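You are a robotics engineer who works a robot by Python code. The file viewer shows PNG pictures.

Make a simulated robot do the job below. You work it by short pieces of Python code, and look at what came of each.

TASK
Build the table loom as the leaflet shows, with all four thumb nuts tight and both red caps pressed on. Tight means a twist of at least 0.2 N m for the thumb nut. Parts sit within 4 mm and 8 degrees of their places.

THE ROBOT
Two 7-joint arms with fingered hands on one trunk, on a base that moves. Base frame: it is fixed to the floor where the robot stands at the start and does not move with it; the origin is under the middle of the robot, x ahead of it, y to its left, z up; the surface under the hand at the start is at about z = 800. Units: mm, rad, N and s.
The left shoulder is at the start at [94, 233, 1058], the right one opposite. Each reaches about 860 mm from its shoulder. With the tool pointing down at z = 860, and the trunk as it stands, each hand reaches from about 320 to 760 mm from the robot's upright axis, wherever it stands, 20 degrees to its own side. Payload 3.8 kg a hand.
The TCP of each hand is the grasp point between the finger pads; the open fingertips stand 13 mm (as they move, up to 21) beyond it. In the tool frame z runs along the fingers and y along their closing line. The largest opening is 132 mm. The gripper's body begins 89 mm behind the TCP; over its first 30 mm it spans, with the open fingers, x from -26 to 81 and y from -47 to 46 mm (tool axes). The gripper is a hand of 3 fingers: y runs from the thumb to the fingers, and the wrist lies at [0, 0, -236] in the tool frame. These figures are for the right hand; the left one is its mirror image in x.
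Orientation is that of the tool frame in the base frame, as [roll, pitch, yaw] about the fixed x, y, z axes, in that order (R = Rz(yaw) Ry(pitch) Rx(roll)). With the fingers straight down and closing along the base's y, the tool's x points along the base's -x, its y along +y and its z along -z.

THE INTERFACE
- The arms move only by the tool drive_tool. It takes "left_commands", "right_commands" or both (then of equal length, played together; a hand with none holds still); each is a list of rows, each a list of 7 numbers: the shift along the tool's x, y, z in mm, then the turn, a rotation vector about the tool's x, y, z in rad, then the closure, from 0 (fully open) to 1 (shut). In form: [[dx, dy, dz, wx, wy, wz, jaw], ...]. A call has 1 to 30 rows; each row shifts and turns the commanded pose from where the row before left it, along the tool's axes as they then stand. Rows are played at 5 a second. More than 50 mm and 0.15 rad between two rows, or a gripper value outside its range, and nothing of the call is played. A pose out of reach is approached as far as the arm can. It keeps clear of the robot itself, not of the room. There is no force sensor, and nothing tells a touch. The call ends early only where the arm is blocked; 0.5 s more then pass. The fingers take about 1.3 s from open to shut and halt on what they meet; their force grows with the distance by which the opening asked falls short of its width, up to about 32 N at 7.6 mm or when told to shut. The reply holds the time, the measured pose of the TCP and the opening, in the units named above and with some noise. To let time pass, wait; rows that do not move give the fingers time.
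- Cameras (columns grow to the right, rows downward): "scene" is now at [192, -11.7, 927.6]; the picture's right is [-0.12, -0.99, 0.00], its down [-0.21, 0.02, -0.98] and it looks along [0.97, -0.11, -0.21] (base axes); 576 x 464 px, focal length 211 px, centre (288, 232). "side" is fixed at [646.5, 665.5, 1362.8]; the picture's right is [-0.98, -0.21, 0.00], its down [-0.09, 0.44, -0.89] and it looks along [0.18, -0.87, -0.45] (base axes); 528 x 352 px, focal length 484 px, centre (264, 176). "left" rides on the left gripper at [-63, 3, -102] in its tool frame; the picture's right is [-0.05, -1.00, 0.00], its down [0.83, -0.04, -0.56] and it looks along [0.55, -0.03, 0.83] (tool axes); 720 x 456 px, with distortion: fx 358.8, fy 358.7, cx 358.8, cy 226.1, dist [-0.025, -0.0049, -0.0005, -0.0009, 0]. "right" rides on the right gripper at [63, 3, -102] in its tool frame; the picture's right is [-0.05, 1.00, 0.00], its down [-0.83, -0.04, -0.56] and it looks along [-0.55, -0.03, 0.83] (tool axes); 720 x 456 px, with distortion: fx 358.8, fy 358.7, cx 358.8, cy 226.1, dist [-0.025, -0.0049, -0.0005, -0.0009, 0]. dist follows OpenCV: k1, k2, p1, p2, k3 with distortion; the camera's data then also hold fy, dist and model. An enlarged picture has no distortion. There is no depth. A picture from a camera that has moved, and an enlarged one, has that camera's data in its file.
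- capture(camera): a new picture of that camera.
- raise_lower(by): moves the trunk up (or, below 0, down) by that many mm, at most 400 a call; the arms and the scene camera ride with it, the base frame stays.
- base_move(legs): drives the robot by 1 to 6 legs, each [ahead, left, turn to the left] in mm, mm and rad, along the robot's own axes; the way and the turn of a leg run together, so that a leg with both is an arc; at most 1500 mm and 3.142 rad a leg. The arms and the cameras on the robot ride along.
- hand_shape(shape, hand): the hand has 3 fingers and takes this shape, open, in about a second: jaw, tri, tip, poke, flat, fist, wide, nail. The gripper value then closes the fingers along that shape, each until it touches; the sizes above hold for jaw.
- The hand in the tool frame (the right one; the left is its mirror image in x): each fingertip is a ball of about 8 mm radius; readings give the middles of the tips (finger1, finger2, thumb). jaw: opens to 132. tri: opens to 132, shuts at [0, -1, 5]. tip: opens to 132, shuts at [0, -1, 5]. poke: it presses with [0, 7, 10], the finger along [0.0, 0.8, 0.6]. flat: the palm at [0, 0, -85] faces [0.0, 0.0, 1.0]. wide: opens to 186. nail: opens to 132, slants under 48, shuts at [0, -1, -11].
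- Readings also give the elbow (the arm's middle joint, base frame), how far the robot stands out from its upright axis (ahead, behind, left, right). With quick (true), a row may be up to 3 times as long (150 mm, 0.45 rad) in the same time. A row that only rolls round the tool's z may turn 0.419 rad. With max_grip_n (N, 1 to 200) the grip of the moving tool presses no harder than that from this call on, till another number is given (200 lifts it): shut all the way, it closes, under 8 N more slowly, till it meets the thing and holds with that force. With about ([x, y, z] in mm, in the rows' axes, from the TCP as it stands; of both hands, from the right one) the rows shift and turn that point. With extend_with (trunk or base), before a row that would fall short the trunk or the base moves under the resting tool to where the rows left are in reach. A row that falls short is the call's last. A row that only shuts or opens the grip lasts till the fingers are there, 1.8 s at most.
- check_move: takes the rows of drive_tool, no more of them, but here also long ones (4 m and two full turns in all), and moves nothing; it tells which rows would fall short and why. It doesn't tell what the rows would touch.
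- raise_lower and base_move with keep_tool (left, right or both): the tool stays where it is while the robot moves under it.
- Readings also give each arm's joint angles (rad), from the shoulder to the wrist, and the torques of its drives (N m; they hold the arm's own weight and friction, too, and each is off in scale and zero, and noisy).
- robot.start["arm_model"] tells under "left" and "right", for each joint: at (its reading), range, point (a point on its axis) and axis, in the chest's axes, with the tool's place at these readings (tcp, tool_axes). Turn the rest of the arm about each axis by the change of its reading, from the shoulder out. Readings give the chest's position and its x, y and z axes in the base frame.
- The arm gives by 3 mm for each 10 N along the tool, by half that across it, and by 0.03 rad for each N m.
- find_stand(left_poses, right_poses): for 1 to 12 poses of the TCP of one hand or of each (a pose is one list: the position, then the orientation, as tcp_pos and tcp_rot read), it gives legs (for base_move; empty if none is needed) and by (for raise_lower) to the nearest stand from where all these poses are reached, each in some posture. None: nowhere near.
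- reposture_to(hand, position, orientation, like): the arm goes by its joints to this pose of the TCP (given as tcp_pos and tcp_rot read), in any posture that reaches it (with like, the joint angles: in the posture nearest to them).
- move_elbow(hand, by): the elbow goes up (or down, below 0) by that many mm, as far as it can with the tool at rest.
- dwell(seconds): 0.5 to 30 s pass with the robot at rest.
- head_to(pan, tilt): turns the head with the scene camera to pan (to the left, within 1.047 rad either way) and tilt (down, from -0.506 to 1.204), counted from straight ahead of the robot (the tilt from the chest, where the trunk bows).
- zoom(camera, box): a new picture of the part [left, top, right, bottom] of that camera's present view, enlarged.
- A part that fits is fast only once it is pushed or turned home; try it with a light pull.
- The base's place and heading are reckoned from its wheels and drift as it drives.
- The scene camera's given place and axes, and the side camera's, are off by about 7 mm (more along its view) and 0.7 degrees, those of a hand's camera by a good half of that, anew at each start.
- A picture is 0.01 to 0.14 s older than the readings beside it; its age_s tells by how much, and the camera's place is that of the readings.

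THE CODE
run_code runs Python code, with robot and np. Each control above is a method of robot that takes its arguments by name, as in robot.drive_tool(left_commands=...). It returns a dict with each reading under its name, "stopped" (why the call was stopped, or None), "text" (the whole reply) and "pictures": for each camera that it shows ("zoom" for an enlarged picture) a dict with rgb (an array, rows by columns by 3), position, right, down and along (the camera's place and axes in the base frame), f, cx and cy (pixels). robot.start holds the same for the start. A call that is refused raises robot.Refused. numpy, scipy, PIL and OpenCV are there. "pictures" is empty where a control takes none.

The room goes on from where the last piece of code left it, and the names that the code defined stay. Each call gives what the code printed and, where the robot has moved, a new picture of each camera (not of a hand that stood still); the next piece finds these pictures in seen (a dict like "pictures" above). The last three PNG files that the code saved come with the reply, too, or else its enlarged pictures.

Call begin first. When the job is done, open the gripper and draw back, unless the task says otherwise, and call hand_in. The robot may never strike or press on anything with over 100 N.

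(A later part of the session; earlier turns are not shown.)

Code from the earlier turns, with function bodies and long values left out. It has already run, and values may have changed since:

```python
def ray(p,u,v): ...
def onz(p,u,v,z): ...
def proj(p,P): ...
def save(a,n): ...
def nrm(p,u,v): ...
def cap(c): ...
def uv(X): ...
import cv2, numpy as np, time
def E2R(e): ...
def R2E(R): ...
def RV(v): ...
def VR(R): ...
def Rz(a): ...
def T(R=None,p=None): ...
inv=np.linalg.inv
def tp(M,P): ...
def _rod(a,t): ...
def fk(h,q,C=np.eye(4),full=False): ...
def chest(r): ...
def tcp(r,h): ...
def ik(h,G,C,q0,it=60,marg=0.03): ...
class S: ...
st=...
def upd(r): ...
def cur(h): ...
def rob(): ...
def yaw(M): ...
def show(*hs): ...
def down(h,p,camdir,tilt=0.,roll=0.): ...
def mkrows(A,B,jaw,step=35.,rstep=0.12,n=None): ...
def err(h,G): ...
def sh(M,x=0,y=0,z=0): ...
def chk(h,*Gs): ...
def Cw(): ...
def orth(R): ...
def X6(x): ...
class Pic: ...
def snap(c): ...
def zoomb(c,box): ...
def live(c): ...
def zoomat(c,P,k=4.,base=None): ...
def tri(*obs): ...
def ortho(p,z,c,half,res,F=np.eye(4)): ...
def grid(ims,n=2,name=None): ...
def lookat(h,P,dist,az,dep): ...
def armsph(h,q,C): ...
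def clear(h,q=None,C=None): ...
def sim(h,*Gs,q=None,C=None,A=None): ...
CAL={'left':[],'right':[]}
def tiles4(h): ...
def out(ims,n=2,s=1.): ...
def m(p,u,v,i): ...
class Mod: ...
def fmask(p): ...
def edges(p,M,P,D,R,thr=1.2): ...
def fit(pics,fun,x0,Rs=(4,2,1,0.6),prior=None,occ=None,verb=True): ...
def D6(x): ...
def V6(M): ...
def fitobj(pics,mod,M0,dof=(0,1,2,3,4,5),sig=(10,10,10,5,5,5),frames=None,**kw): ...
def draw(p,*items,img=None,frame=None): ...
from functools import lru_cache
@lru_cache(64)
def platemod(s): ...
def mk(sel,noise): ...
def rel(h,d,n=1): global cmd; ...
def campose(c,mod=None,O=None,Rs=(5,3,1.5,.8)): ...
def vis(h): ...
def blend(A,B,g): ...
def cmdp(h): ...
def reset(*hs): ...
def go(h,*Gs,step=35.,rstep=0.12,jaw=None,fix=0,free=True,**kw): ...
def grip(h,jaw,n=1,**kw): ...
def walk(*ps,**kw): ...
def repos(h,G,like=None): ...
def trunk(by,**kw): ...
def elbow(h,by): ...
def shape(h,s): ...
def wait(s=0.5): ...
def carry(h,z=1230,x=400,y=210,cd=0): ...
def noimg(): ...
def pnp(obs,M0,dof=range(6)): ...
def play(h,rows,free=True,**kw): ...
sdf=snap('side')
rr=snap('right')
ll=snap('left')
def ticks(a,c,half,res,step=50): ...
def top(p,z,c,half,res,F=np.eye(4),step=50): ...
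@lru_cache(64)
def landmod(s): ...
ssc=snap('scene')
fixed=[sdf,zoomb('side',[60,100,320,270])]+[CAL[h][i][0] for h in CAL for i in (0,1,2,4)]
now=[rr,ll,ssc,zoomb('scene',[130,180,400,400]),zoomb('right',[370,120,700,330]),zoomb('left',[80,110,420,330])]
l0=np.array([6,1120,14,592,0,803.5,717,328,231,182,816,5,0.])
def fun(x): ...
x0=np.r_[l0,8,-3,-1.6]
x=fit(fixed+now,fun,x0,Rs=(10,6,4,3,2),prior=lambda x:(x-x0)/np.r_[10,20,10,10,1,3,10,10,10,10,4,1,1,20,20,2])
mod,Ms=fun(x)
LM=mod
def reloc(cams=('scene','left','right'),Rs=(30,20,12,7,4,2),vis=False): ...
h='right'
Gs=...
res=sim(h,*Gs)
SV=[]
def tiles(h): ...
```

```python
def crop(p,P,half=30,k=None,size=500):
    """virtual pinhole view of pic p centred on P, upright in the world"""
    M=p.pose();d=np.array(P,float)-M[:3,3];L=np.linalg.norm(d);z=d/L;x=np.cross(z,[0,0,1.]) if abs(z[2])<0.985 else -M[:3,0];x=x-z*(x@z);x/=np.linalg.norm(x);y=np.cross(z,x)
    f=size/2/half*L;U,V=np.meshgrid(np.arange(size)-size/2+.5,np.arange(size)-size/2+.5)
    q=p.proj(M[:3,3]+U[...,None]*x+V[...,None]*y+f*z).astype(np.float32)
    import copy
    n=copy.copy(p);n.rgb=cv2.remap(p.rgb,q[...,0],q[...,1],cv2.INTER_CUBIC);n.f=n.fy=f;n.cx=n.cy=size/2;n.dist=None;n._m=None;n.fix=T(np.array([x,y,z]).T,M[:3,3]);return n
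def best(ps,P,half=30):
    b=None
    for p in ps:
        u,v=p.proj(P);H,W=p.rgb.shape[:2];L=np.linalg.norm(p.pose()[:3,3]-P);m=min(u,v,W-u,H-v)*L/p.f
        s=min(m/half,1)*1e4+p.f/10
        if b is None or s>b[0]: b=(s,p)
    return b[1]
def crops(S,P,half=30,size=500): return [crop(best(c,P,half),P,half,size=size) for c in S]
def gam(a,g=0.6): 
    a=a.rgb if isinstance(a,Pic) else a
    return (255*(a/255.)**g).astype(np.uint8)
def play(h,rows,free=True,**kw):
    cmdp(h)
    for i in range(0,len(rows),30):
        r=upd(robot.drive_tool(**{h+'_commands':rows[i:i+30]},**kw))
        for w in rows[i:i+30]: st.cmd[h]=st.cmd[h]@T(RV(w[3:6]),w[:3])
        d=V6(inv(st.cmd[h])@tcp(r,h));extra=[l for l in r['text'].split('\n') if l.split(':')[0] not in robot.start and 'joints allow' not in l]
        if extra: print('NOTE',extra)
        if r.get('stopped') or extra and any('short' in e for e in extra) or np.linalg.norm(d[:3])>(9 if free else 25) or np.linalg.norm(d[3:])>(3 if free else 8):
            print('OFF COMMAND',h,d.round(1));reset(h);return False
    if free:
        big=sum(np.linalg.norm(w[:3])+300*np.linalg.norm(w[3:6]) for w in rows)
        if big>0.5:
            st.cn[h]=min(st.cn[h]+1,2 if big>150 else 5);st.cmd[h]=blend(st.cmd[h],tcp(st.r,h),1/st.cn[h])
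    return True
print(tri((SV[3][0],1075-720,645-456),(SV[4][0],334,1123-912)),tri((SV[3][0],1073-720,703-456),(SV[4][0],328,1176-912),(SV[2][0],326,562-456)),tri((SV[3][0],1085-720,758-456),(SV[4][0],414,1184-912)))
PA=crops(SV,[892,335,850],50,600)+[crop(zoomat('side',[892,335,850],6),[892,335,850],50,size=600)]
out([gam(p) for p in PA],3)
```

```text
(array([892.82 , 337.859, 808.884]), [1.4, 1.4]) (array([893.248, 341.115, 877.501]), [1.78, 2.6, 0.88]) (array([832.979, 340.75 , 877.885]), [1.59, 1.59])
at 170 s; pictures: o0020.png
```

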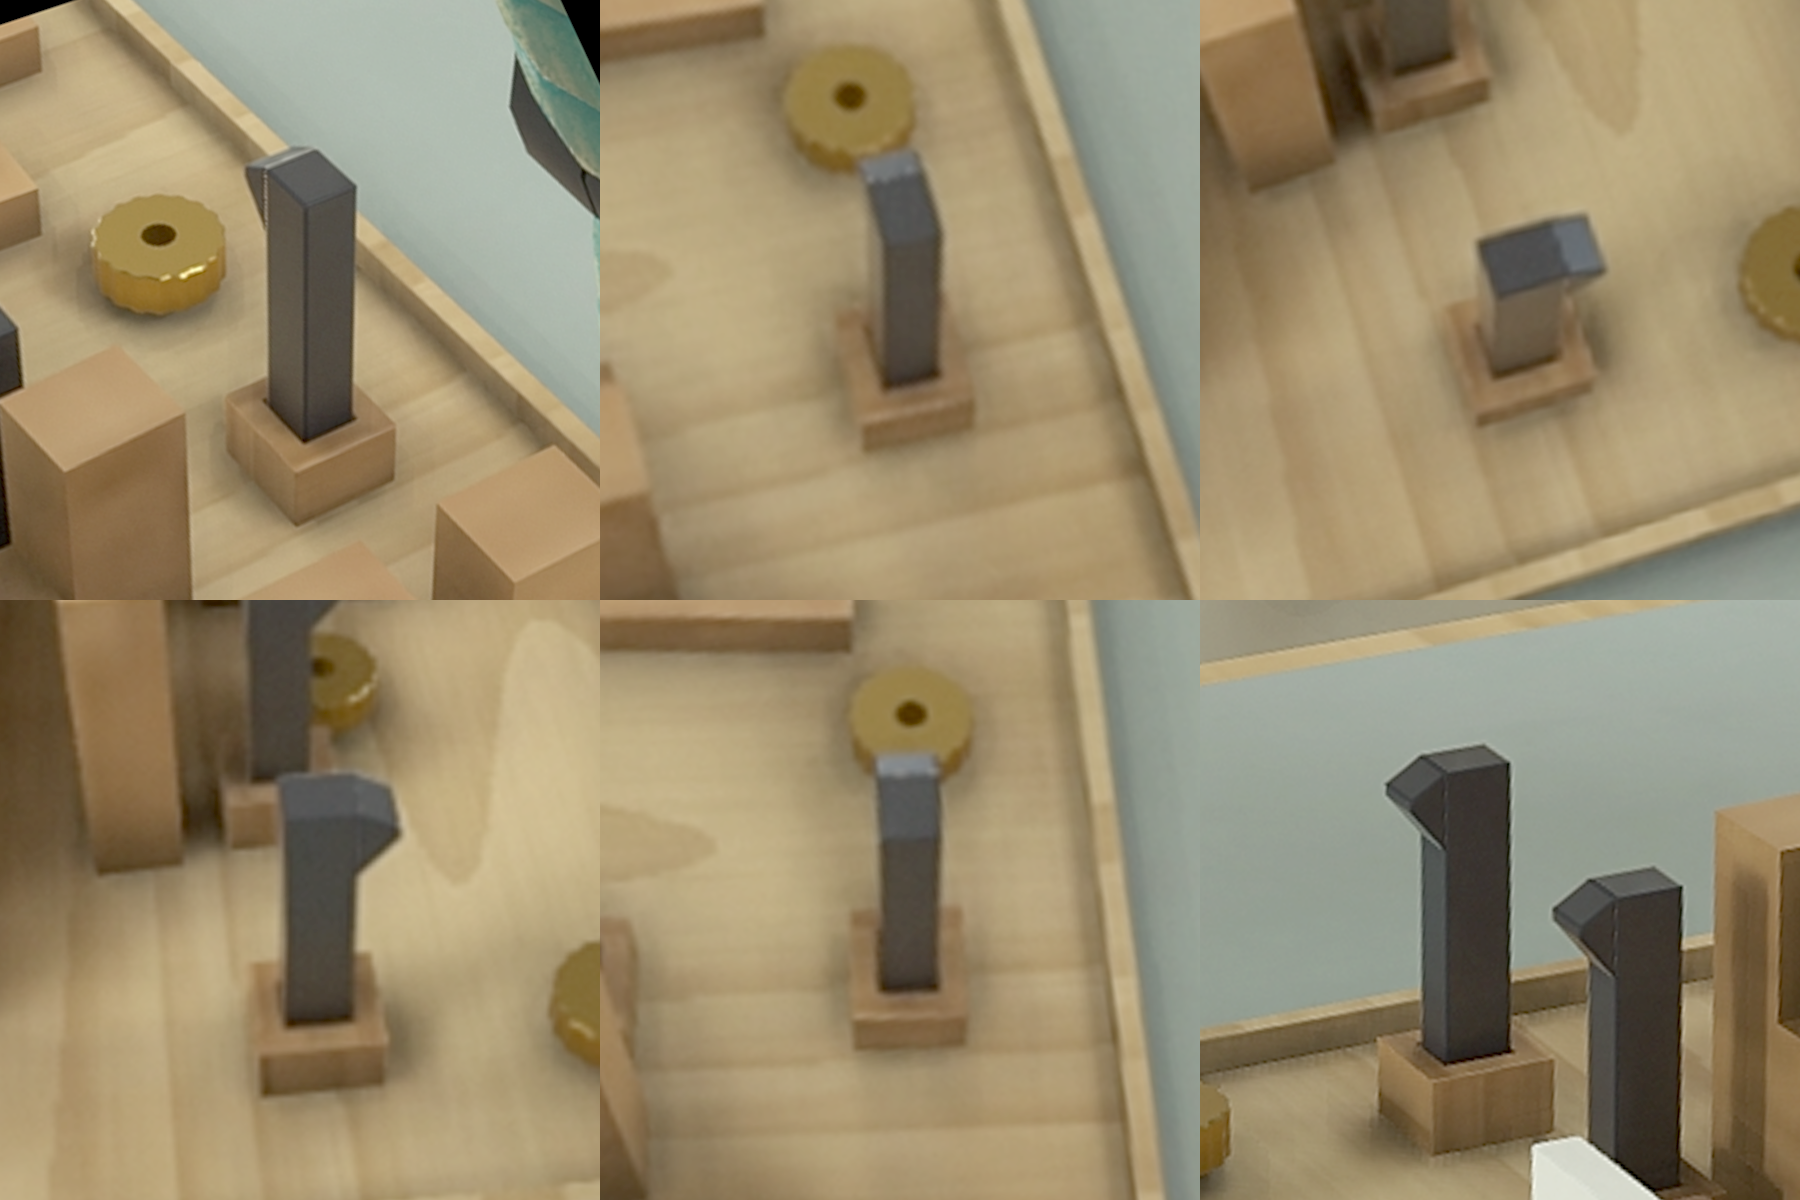

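```python
def crop(ps,P,half=30,size=500):
    ps=sorted(ps if isinstance(ps,list) else [ps],key=lambda p:p.f);p=ps[-1]
    M=p.pose();d=np.array(P,float)-M[:3,3];L=np.linalg.norm(d);z=d/L;x=np.cross(z,[0,0,1.]) if abs(z[2])<0.985 else -M[:3,0];x=x-z*(x@z);x/=np.linalg.norm(x);y=np.cross(z,x)
    f=size/2/half*L;U,V=np.meshgrid(np.arange(size)-size/2+.5,np.arange(size)-size/2+.5);Q=U[...,None]*x+V[...,None]*y+f*z;img=np.zeros((size,size,3),np.uint8)
    for p in ps:
        q=p.pc(Q@M[:3,:3]).astype(np.float32);H,W=p.rgb.shape[:2];m=(q[...,0]>1)&(q[...,0]<W-2)&(q[...,1]>1)&(q[...,1]<H-2)
        if m.any(): img[m]=cv2.remap(p.rgb,q[...,0],q[...,1],cv2.INTER_CUBIC)[m]
    import copy
    n=copy.copy(p);n.rgb=img;n.f=n.fy=f;n.cx=n.cy=size/2;n.dist=None;n._m=None;n.fix=T(np.array([x,y,z]).T,M[:3,3]);return n
def crops(S,P,half=30,size=500): return [crop(c,P,half,size) for c in S]
h='right'
go(h,down(h,[850,120,950],90))
ims=[];ims2=[];FT={}
sc0=snap('scene')
for s in ('jaw','tri','tip','nail'):
    shape(h,s);FT[s]=[]
    for j in (0.3,0.5,0.6,0.7,0.8,0.9,1.0):
        w=grip(h,j);print(s,j,w,st.r['right_fingertips']);FT[s].append((j,w,st.r['right_fingertips']))
        if j==0.8:
            P=tp(cur(h),[0,0,-30]);ims.append(zoomat('scene',P,3,sc0));ims2.append(crop(zoomat('side',P,6),P,70,450))
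    ims2.append(snap(h).rgb[:450,135:585])
shape(h,'jaw')
out(ims,2);out(ims2[0::2]+ims2[1::2],4)
```

```text
jaw 0.3 88.9 [[12.0, 49.8, 6.0], [-11.8, 49.8, 6.2], [0.8, -50.2, 4.6]]
jaw 0.5 67.1 [[12.4, 41.6, 5.2], [-11.9, 40.7, 5.2], [0.1, -44.1, 3.6]]
jaw 0.6 52.3 [[12.3, 34.7, 5.2], [-12.3, 34.3, 4.8], [1.0, -35.1, 3.7]]
jaw 0.7 38.1 [[12.7, 27.5, 5.9], [-12.0, 26.4, 5.6], [-0.3, -28.7, 4.2]]
jaw 0.8 24.5 [[12.1, 19.9, 4.9], [-11.1, 19.4, 5.5], [0.5, -21.2, 3.7]]
jaw 0.9 11.2 [[12.4, 12.4, 4.7], [-12.1, 13.1, 5.0], [-0.1, -14.4, 4.2]]
jaw 1.0 0.0 [[11.3, 2.5, 4.1], [-12.0, 2.7, 4.1], [-0.5, -3.9, 2.2]]
tri 0.3 89.4 [[12.3, 50.9, 6.2], [-11.0, 51.2, 5.5], [-0.5, -52.5, 3.8]]
tri 0.5 65.6 [[12.8, 41.0, 4.8], [-12.4, 39.8, 5.2], [-0.2, -41.8, 4.7]]
tri 0.6 53.1 [[11.7, 34.1, 4.8], [-12.3, 33.9, 5.6], [-0.3, -35.2, 4.2]]
tri 0.7 33.7 [[12.3, 23.1, 4.1], [-11.5, 22.6, 3.7], [-0.2, -21.8, 2.0]]
tri 0.8 24.1 [[11.6, 20.6, 5.4], [-12.2, 19.9, 4.6], [-0.6, -20.6, 3.6]]
tri 0.9 12.0 [[11.9, 12.2, 3.8], [-11.9, 11.2, 4.4], [-0.5, -11.5, 2.8]]
tri 1.0 0.0 [[11.5, 0.8, 3.0], [-12.2, 0.6, 3.2], [0.1, -1.3, 1.0]]
tip 0.3 90.5 [[12.2, 54.0, 5.6], [-11.7, 52.8, 4.5], [-0.2, -54.7, 3.3]]
tip 0.5 67.8 [[12.0, 41.2, 6.3], [-11.3, 41.4, 4.8], [-0.5, -44.2, 4.1]]
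tip 0.6 52.1 [[12.0, 33.8, 5.3], [-12.1, 34.2, 4.9], [1.1, -35.4, 4.1]]
tip 0.7 38.0 [[12.2, 27.2, 5.8], [-12.3, 26.8, 4.9], [-0.4, -28.1, 4.1]]
tip 0.8 23.1 [[12.5, 16.8, 3.8], [-12.4, 16.4, 3.5], [0.2, -15.9, 2.8]]
tip 0.9 14.3 [[11.9, 13.9, 4.8], [-12.2, 13.7, 5.2], [0.6, -14.5, 3.5]]
tip 1.0 0.2 [[12.4, 3.0, 4.0], [-11.8, 2.7, 4.3], [0.2, -1.7, 2.8]]
nail 0.3 89.7 [[11.9, 52.3, 4.7], [-11.3, 52.9, 4.9], [0.7, -55.1, 3.6]]
nail 0.5 66.5 [[12.1, 41.2, 2.4], [-12.3, 40.8, 0.9], [-0.2, -42.4, 1.3]]
nail 0.6 52.4 [[11.7, 34.6, -7.9], [-12.0, 33.7, -8.2], [-0.4, -34.9, -8.0]]
nail 0.7 40.6 [[11.8, 27.7, -11.0], [-12.5, 27.5, -10.9], [-0.8, -29.1, -11.6]]
nail 0.8 25.0 [[11.8, 18.9, -12.1], [-13.0, 18.7, -12.1], [-0.1, -21.4, -13.3]]
nail 0.9 12.4 [[12.1, 13.7, -11.2], [-11.7, 14.3, -11.3], [0.0, -14.0, -11.7]]
nail 1.0 0.2 [[12.1, 3.5, -12.2], [-11.8, 2.8, -12.6], [-0.4, -4.9, -14.2]]
at 208 s; pictures: scene, right, side, o0021.png, o0022.png
```

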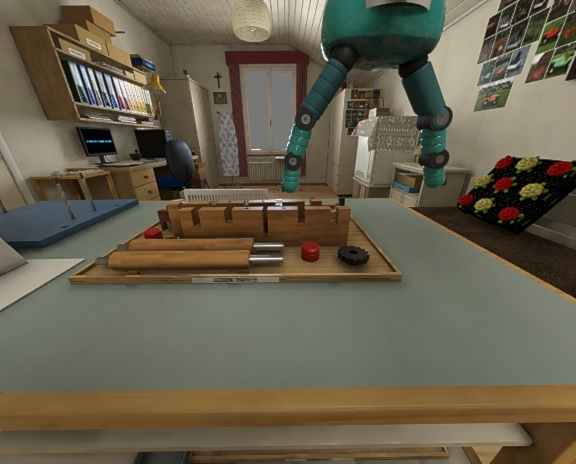

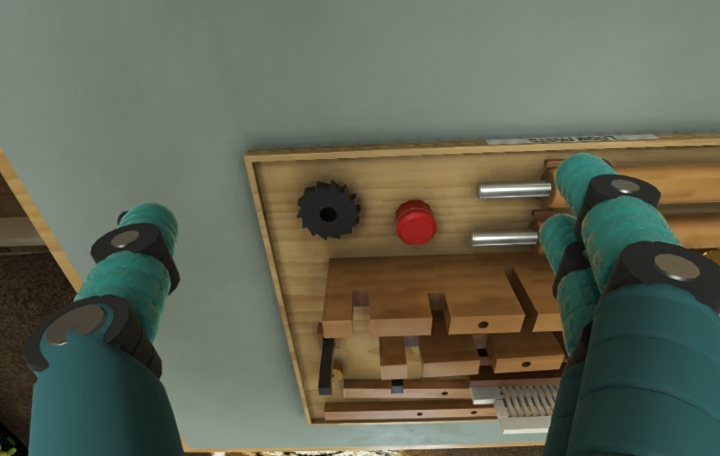

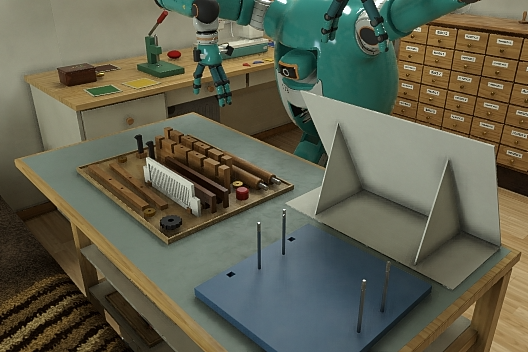

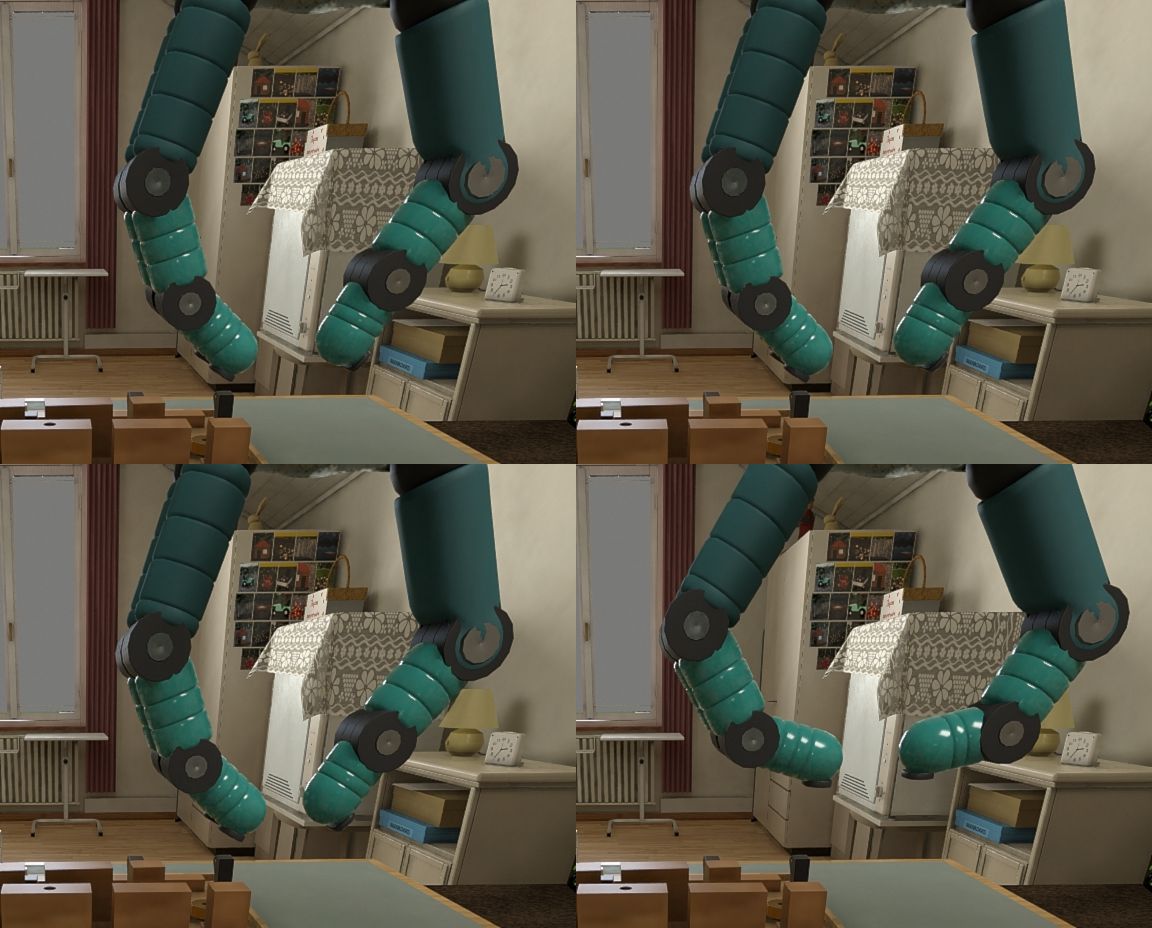

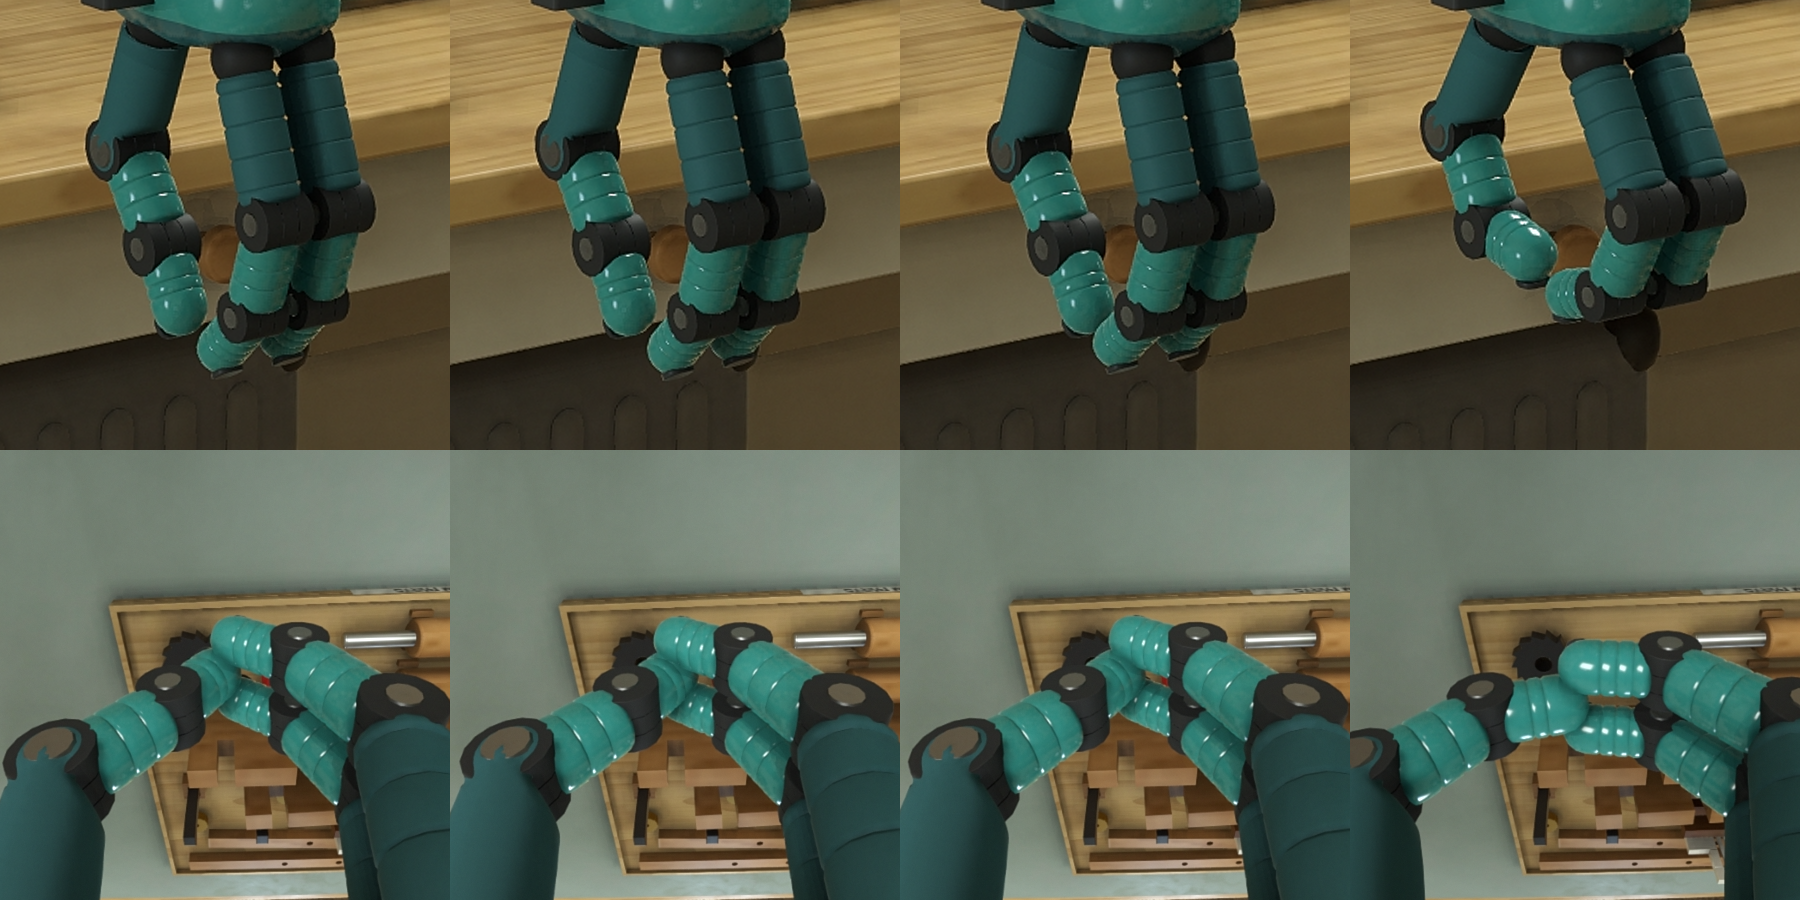

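```python
@lru_cache(64)
def pawlmod(s):
    a,b,H,n1,n2,n3,z0=s;m=Mod()
    m.prism([(-a,0),(a,0),(a,H-n1),(a+n2,H-n3),(a,H),(-a,H)],-b,b,[3,12,3,2,3,14],3)
    return m.box([-a,-b,0],[a,b,H]).box([a-1,-b,H-n1*.65],[a+n2*.55,b,H-n3*.5])
SVS=[zoomb('side',[120,120,200,175]),zoomb('side',[70,115,300,250])]
PW=[T(Rz(np.pi/2),[893,337.5,806]),T(Rz(np.pi/2),[833,337.5,806])]
ps0=np.array([6,5,72,16,6,6,0.])
hold=Mod().box([-12,-11,-5],[12,11,12]);sides=Mod().box([560,235,800],[890,262,876]).box([560,288,800],[853,312,876])
pics=crops(SV,[893,337,845],50,600)
def shapefit(pics,mf,s0,ssig,M0,dof=(0,1,2,5),vn=0.6,Rs=(4,2.5,1.5,1,0.7),occ=None):
    dof=list(dof);n=len(s0);k=len(dof);Cs=[inv(p.pose()) for p in pics];ssig=np.array(ssig,float)
    def O(x): y=np.zeros(6);y[dof]=x[n:n+k];return M0@D6(y)
    def fun(x): o=O(x);return mf(tuple(x[:n])),[T(None,[*x[n+k+2*i:n+k+2*i+2],0])@C@o for i,C in enumerate(Cs)]
    x0=np.r_[s0,np.zeros(k+2*len(pics))];sg=np.r_[ssig,[8]*k,[vn]*(2*len(pics))]
    x=fit(pics,fun,x0,Rs=Rs,prior=lambda x:(x-x0)/sg,occ=occ);mod,Ms=fun(x)
    return x[:n],O(x),[draw(p,(mod,M),frame=np.eye(4),img=gam(p,.7)) for p,M in zip(pics,Ms)]
s,M,ims=shapefit(pics,pawlmod,ps0,[1,1,.01,3,2,2,1],PW[0],dof=(0,1,2,3,4,5),occ=[(hold,PW[0]),(sides,np.eye(4))]);print(s,V6(M));PW[0]=M;PWS=s
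s2,M,ims2=shapefit(crops(SV,[833,337,850],50,600),pawlmod,s,[.01]*7,PW[1],occ=[(hold,PW[1]),(sides,np.eye(4)),(pawlmod(tuple(s)),PW[0])]);print(V6(M));PW[1]=M
out(ims+ims2[2:5],4)
```

```text
fit n=266 med=0.069 in=0.85
[ 5.927  4.944 72.    14.215  6.506  3.748  0.   ] [893.927 337.339 802.825  -0.203  -0.052  89.075]
fit n=211 med=0.071 in=0.88
[832.218 337.597 803.664   0.      0.     90.053]
at 208 s; pictures: o0023.png
```

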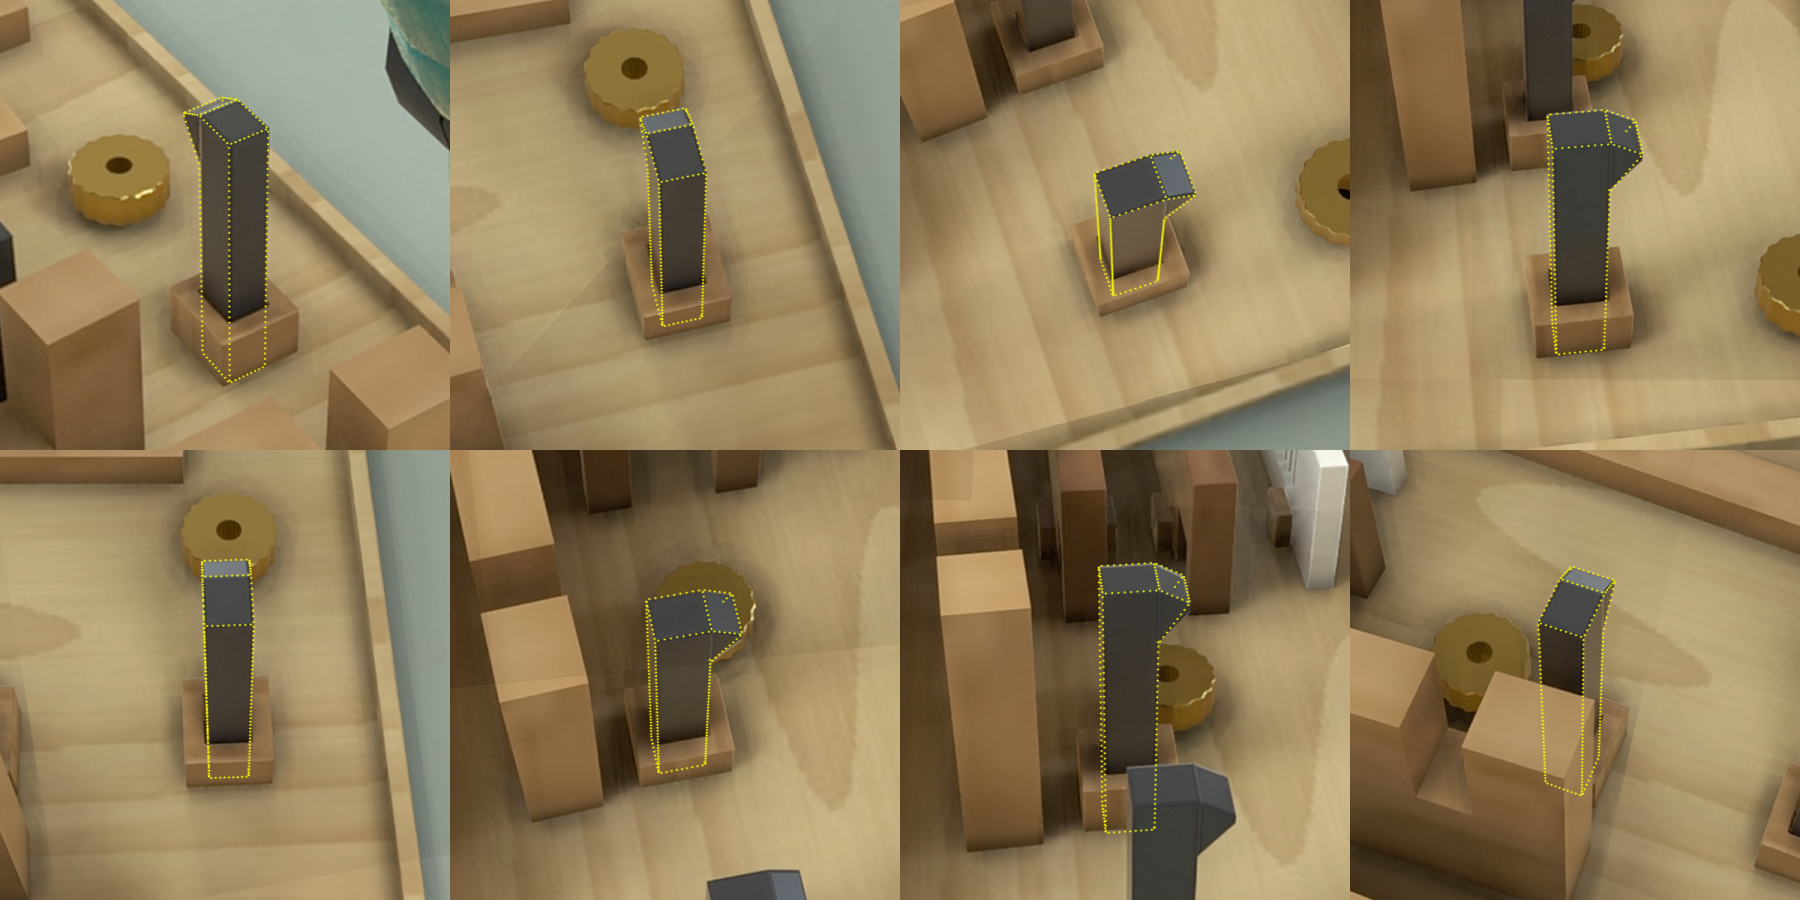

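```python
def ortho(ps,z,c,half,res,F=np.eye(4)):
    ps=sorted(ps if isinstance(ps,list) else [ps],key=lambda p:p.f)
    X,Y=np.meshgrid(np.arange(-half[0],half[0],res)+c[0],np.arange(half[1],-half[1],-res)+c[1]);P=tp(F,np.stack([X,Y,np.full_like(X,z,dtype=float)],-1));img=np.zeros(X.shape+(3,),np.uint8)
    for p in ps:
        Q=tp(inv(p.pose()),P);q=p.pc(Q).astype(np.float32);H,W=p.rgb.shape[:2];m=(q[...,0]>1)&(q[...,0]<W-2)&(q[...,1]>1)&(q[...,1]<H-2)&(Q[...,2]>0)
        if m.any(): img[m]=cv2.remap(p.rgb,q[...,0],q[...,1],cv2.INTER_CUBIC)[m]
    return img
FV=T(RV([np.pi/2,0,0]))  # (x,y,z)->(u,-z,y): picture = u right, height up, at v=-z
out([gam(top(SV[i],876,(710,320),(240,110),0.3,step=20),.8) for i in (0,1)],1)
out([gam(top(SV[i],818,(710,330),(240,185),0.4,step=20),.8) for i in (2,)],1,1.4)
out([gam(top(SV[0],-240,(740,845),(170,50),0.2,FV,step=20),.8),gam(top(SVS[1],-407,(640,850),(170,60),0.2,FV,step=20),.8)],1)
```

```text
at 208 s; pictures: o0024.png, o0025.png, o0026.png
```

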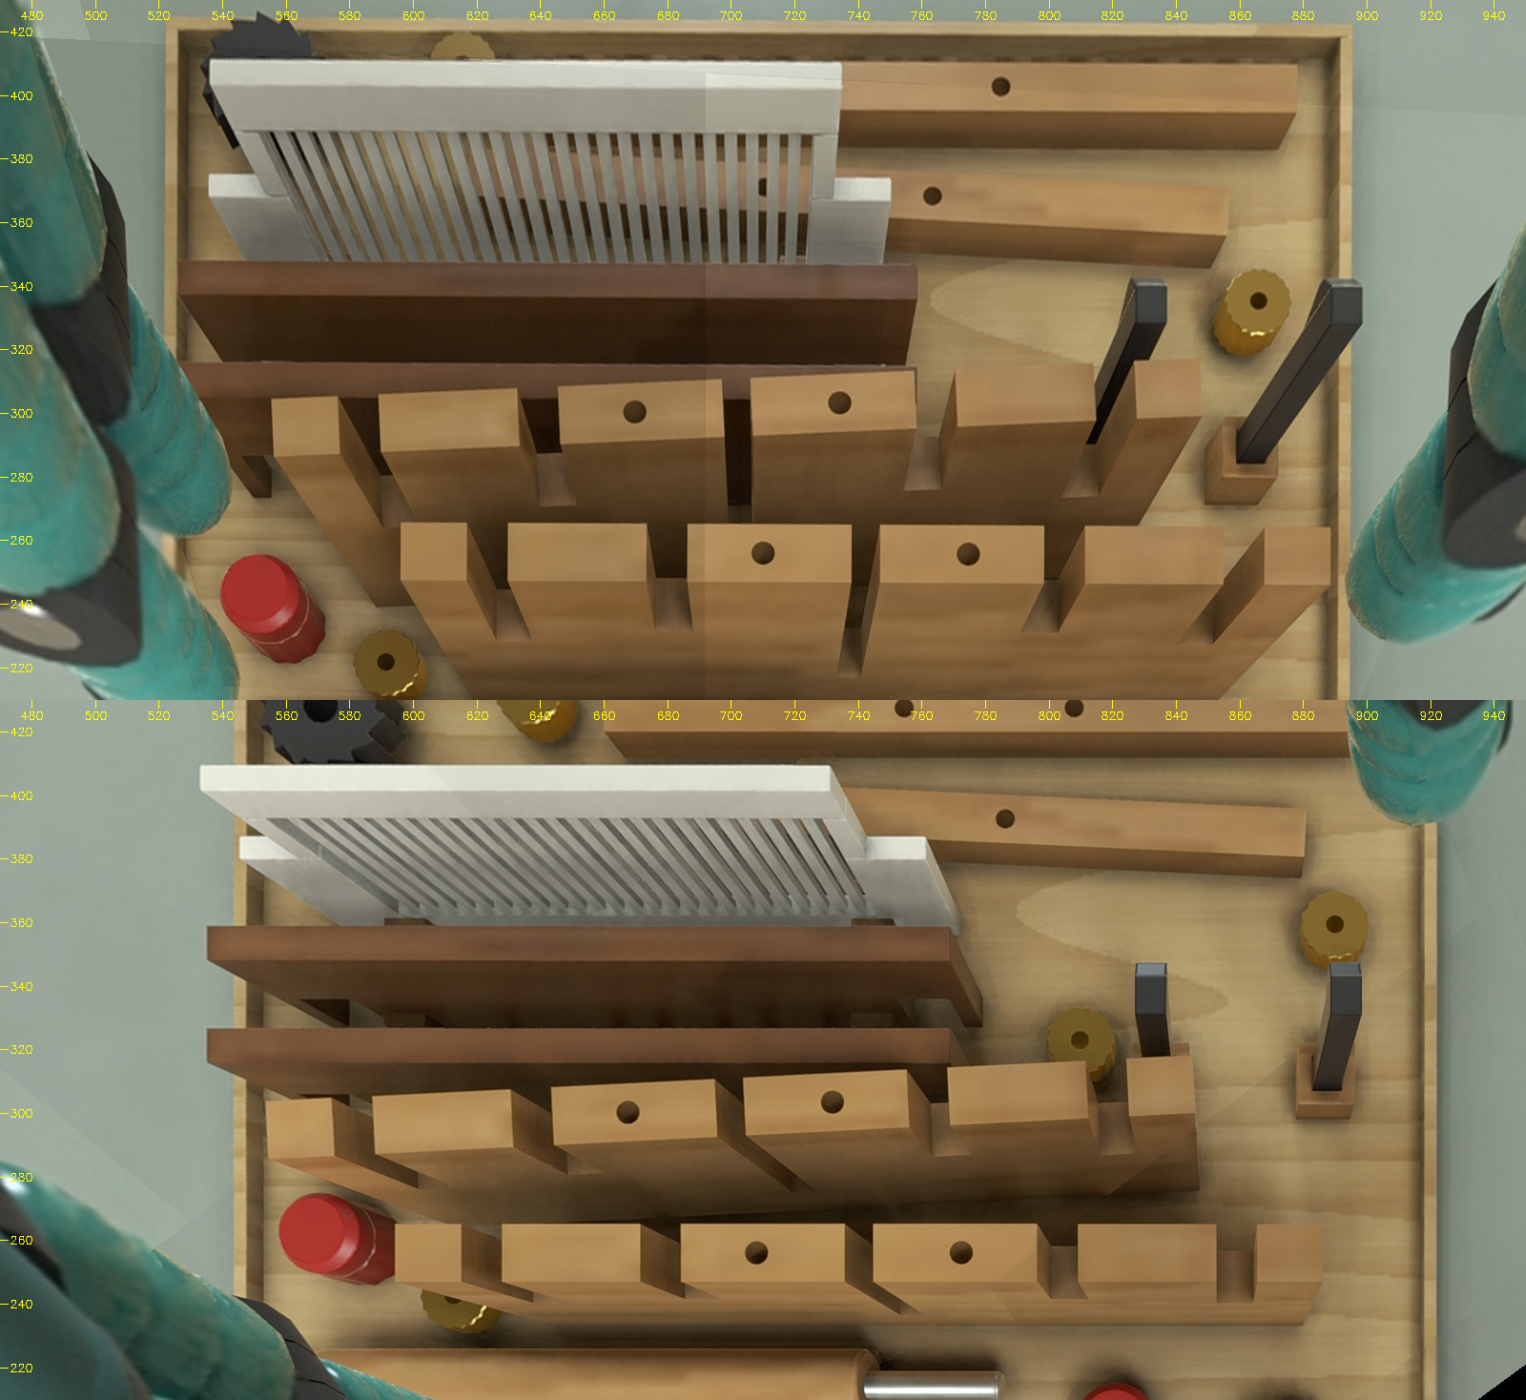

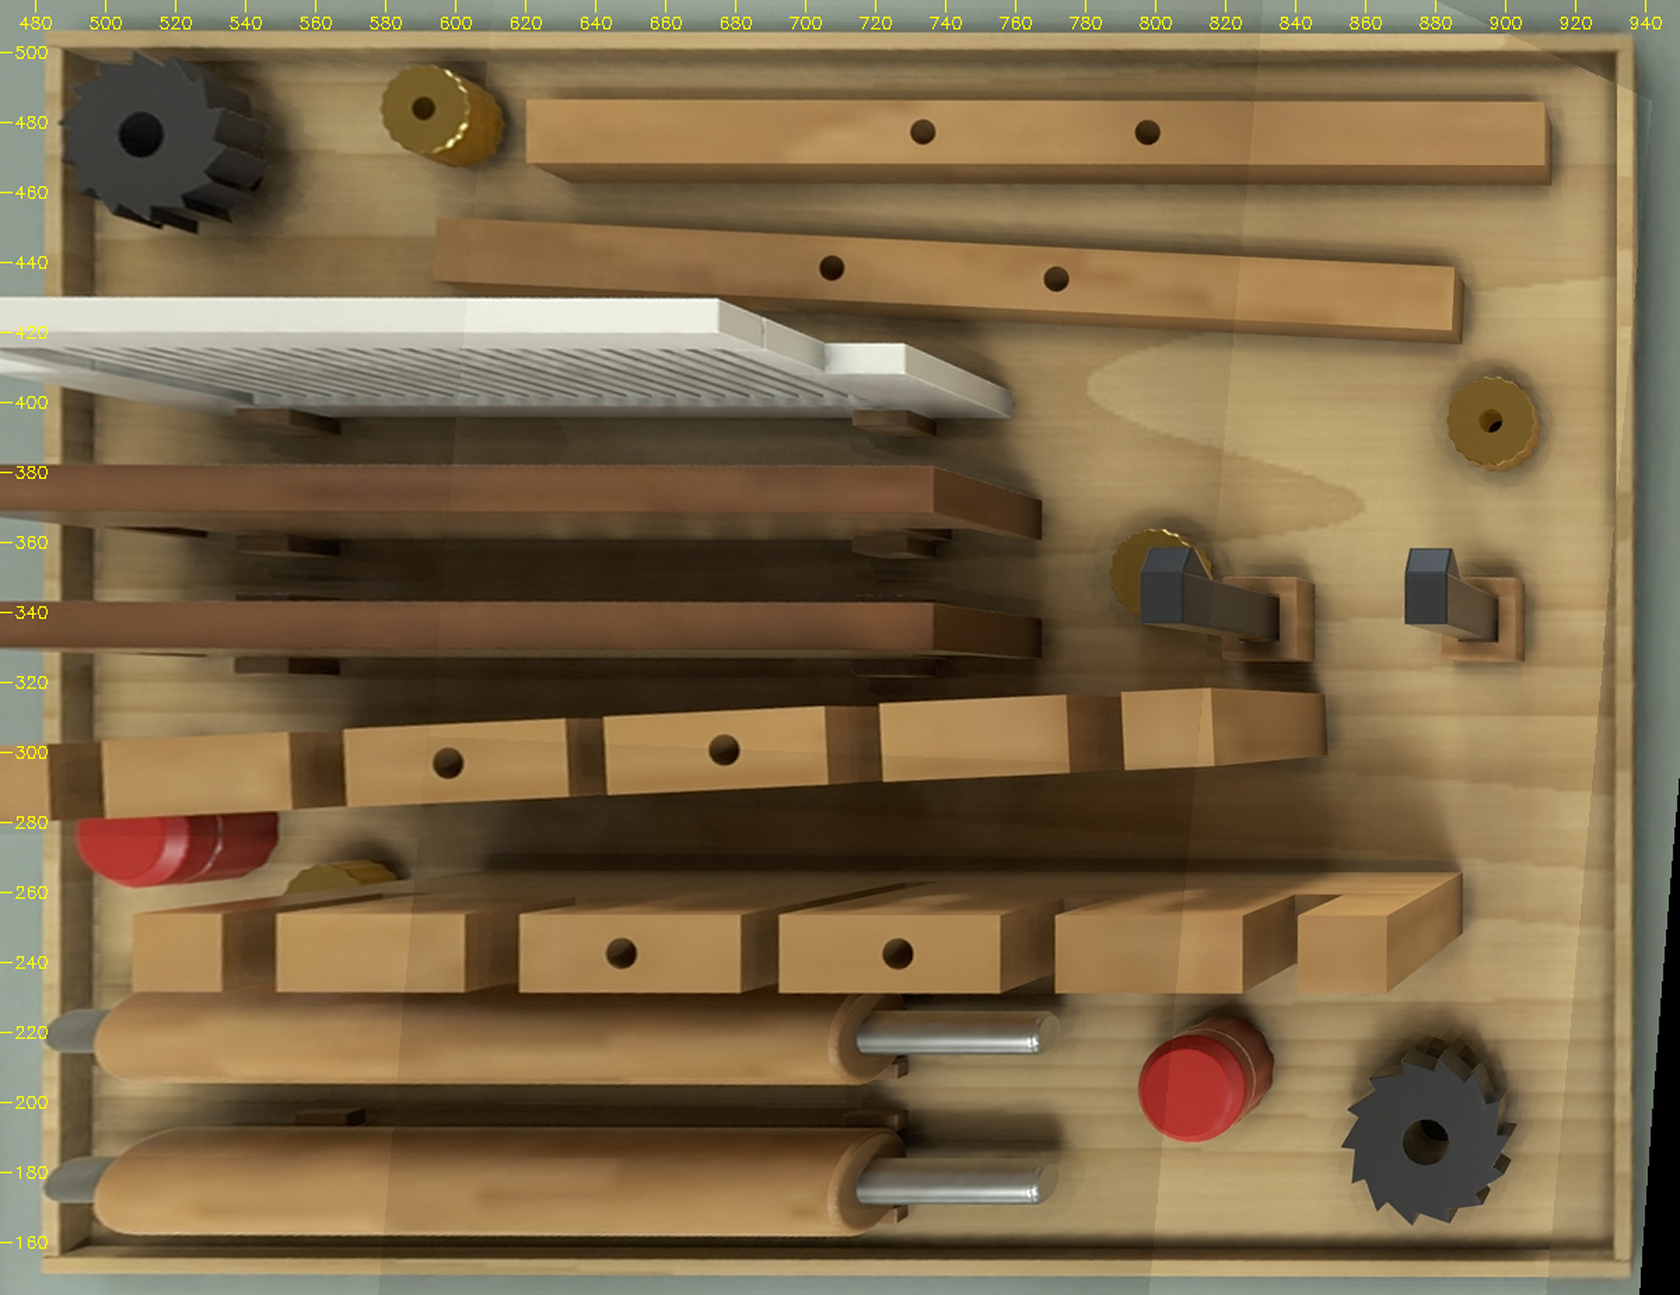

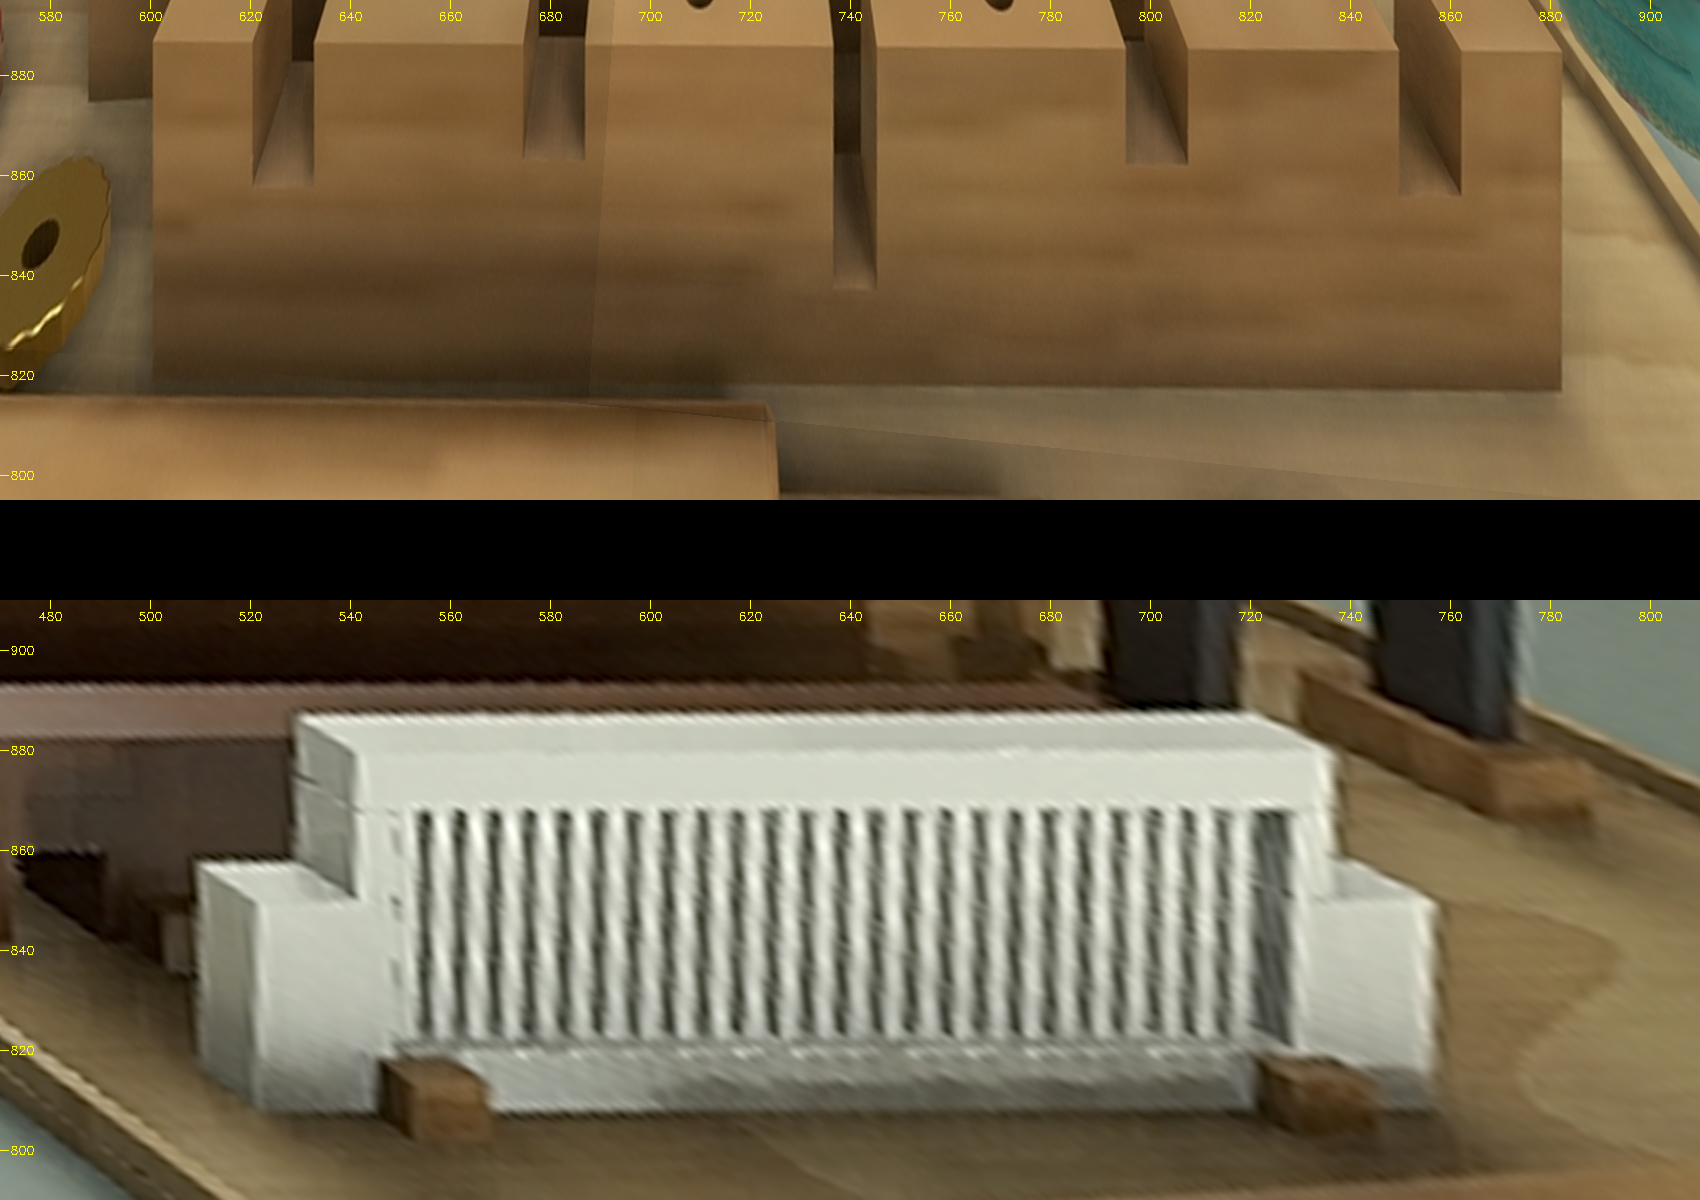

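```python
h='right'
PWM=pawlmod((6,5,68,14.2,6.5,3.75,0))
for i in (0,1): PW[i]=T(Rz(np.pi/2),[*PW[i][:2,3],807.2])
G=down(h,[*PW[0][:2,3],854.5],90)
print(sim(h,sh(G,z=70),G))
go(h,sh(G,z=70),fix=1);wait()
p=zoomat(h,PW[0][:3,3]+[0,0,40],3);M=fitobj([p],PWM,PW[0],dof=(0,1),Rs=(3,2,1),occ=[(hold,PW[0]),(sides,np.eye(4))]);print(V6(M),err(h,sh(G,z=70)))
grip(h,0.8,max_grip_n=20)
go(h,sh(G,z=30),step=15);go(h,G,step=8);print(err(h,G))
out([draw(p,(PWM,M)),zoomat('side',G[:3,3],6),zoomat('scene',G[:3,3],5),zoomat(h,G[:3,3],2.5)])
```

```text
[(np.float64(0.1), 335, array([ 1.97,  0.65, -1.41,  0.91,  1.71, -1.56, -0.89])), (np.float64(0.0), 408, array([ 1.87,  0.62, -1.44,  0.91,  1.67, -1.45, -0.89]))]
fit n=48 med=0.116 in=0.83
[893.541 337.957 807.2     0.      0.     90.   ] [-0.03  0.79 -0.7  -0.06 -0.09 -0.17]
[ 1.55  2.01  0.2  -0.06 -0.09 -0.17]
at 216 s; pictures: scene, right, side, o0027.png
```

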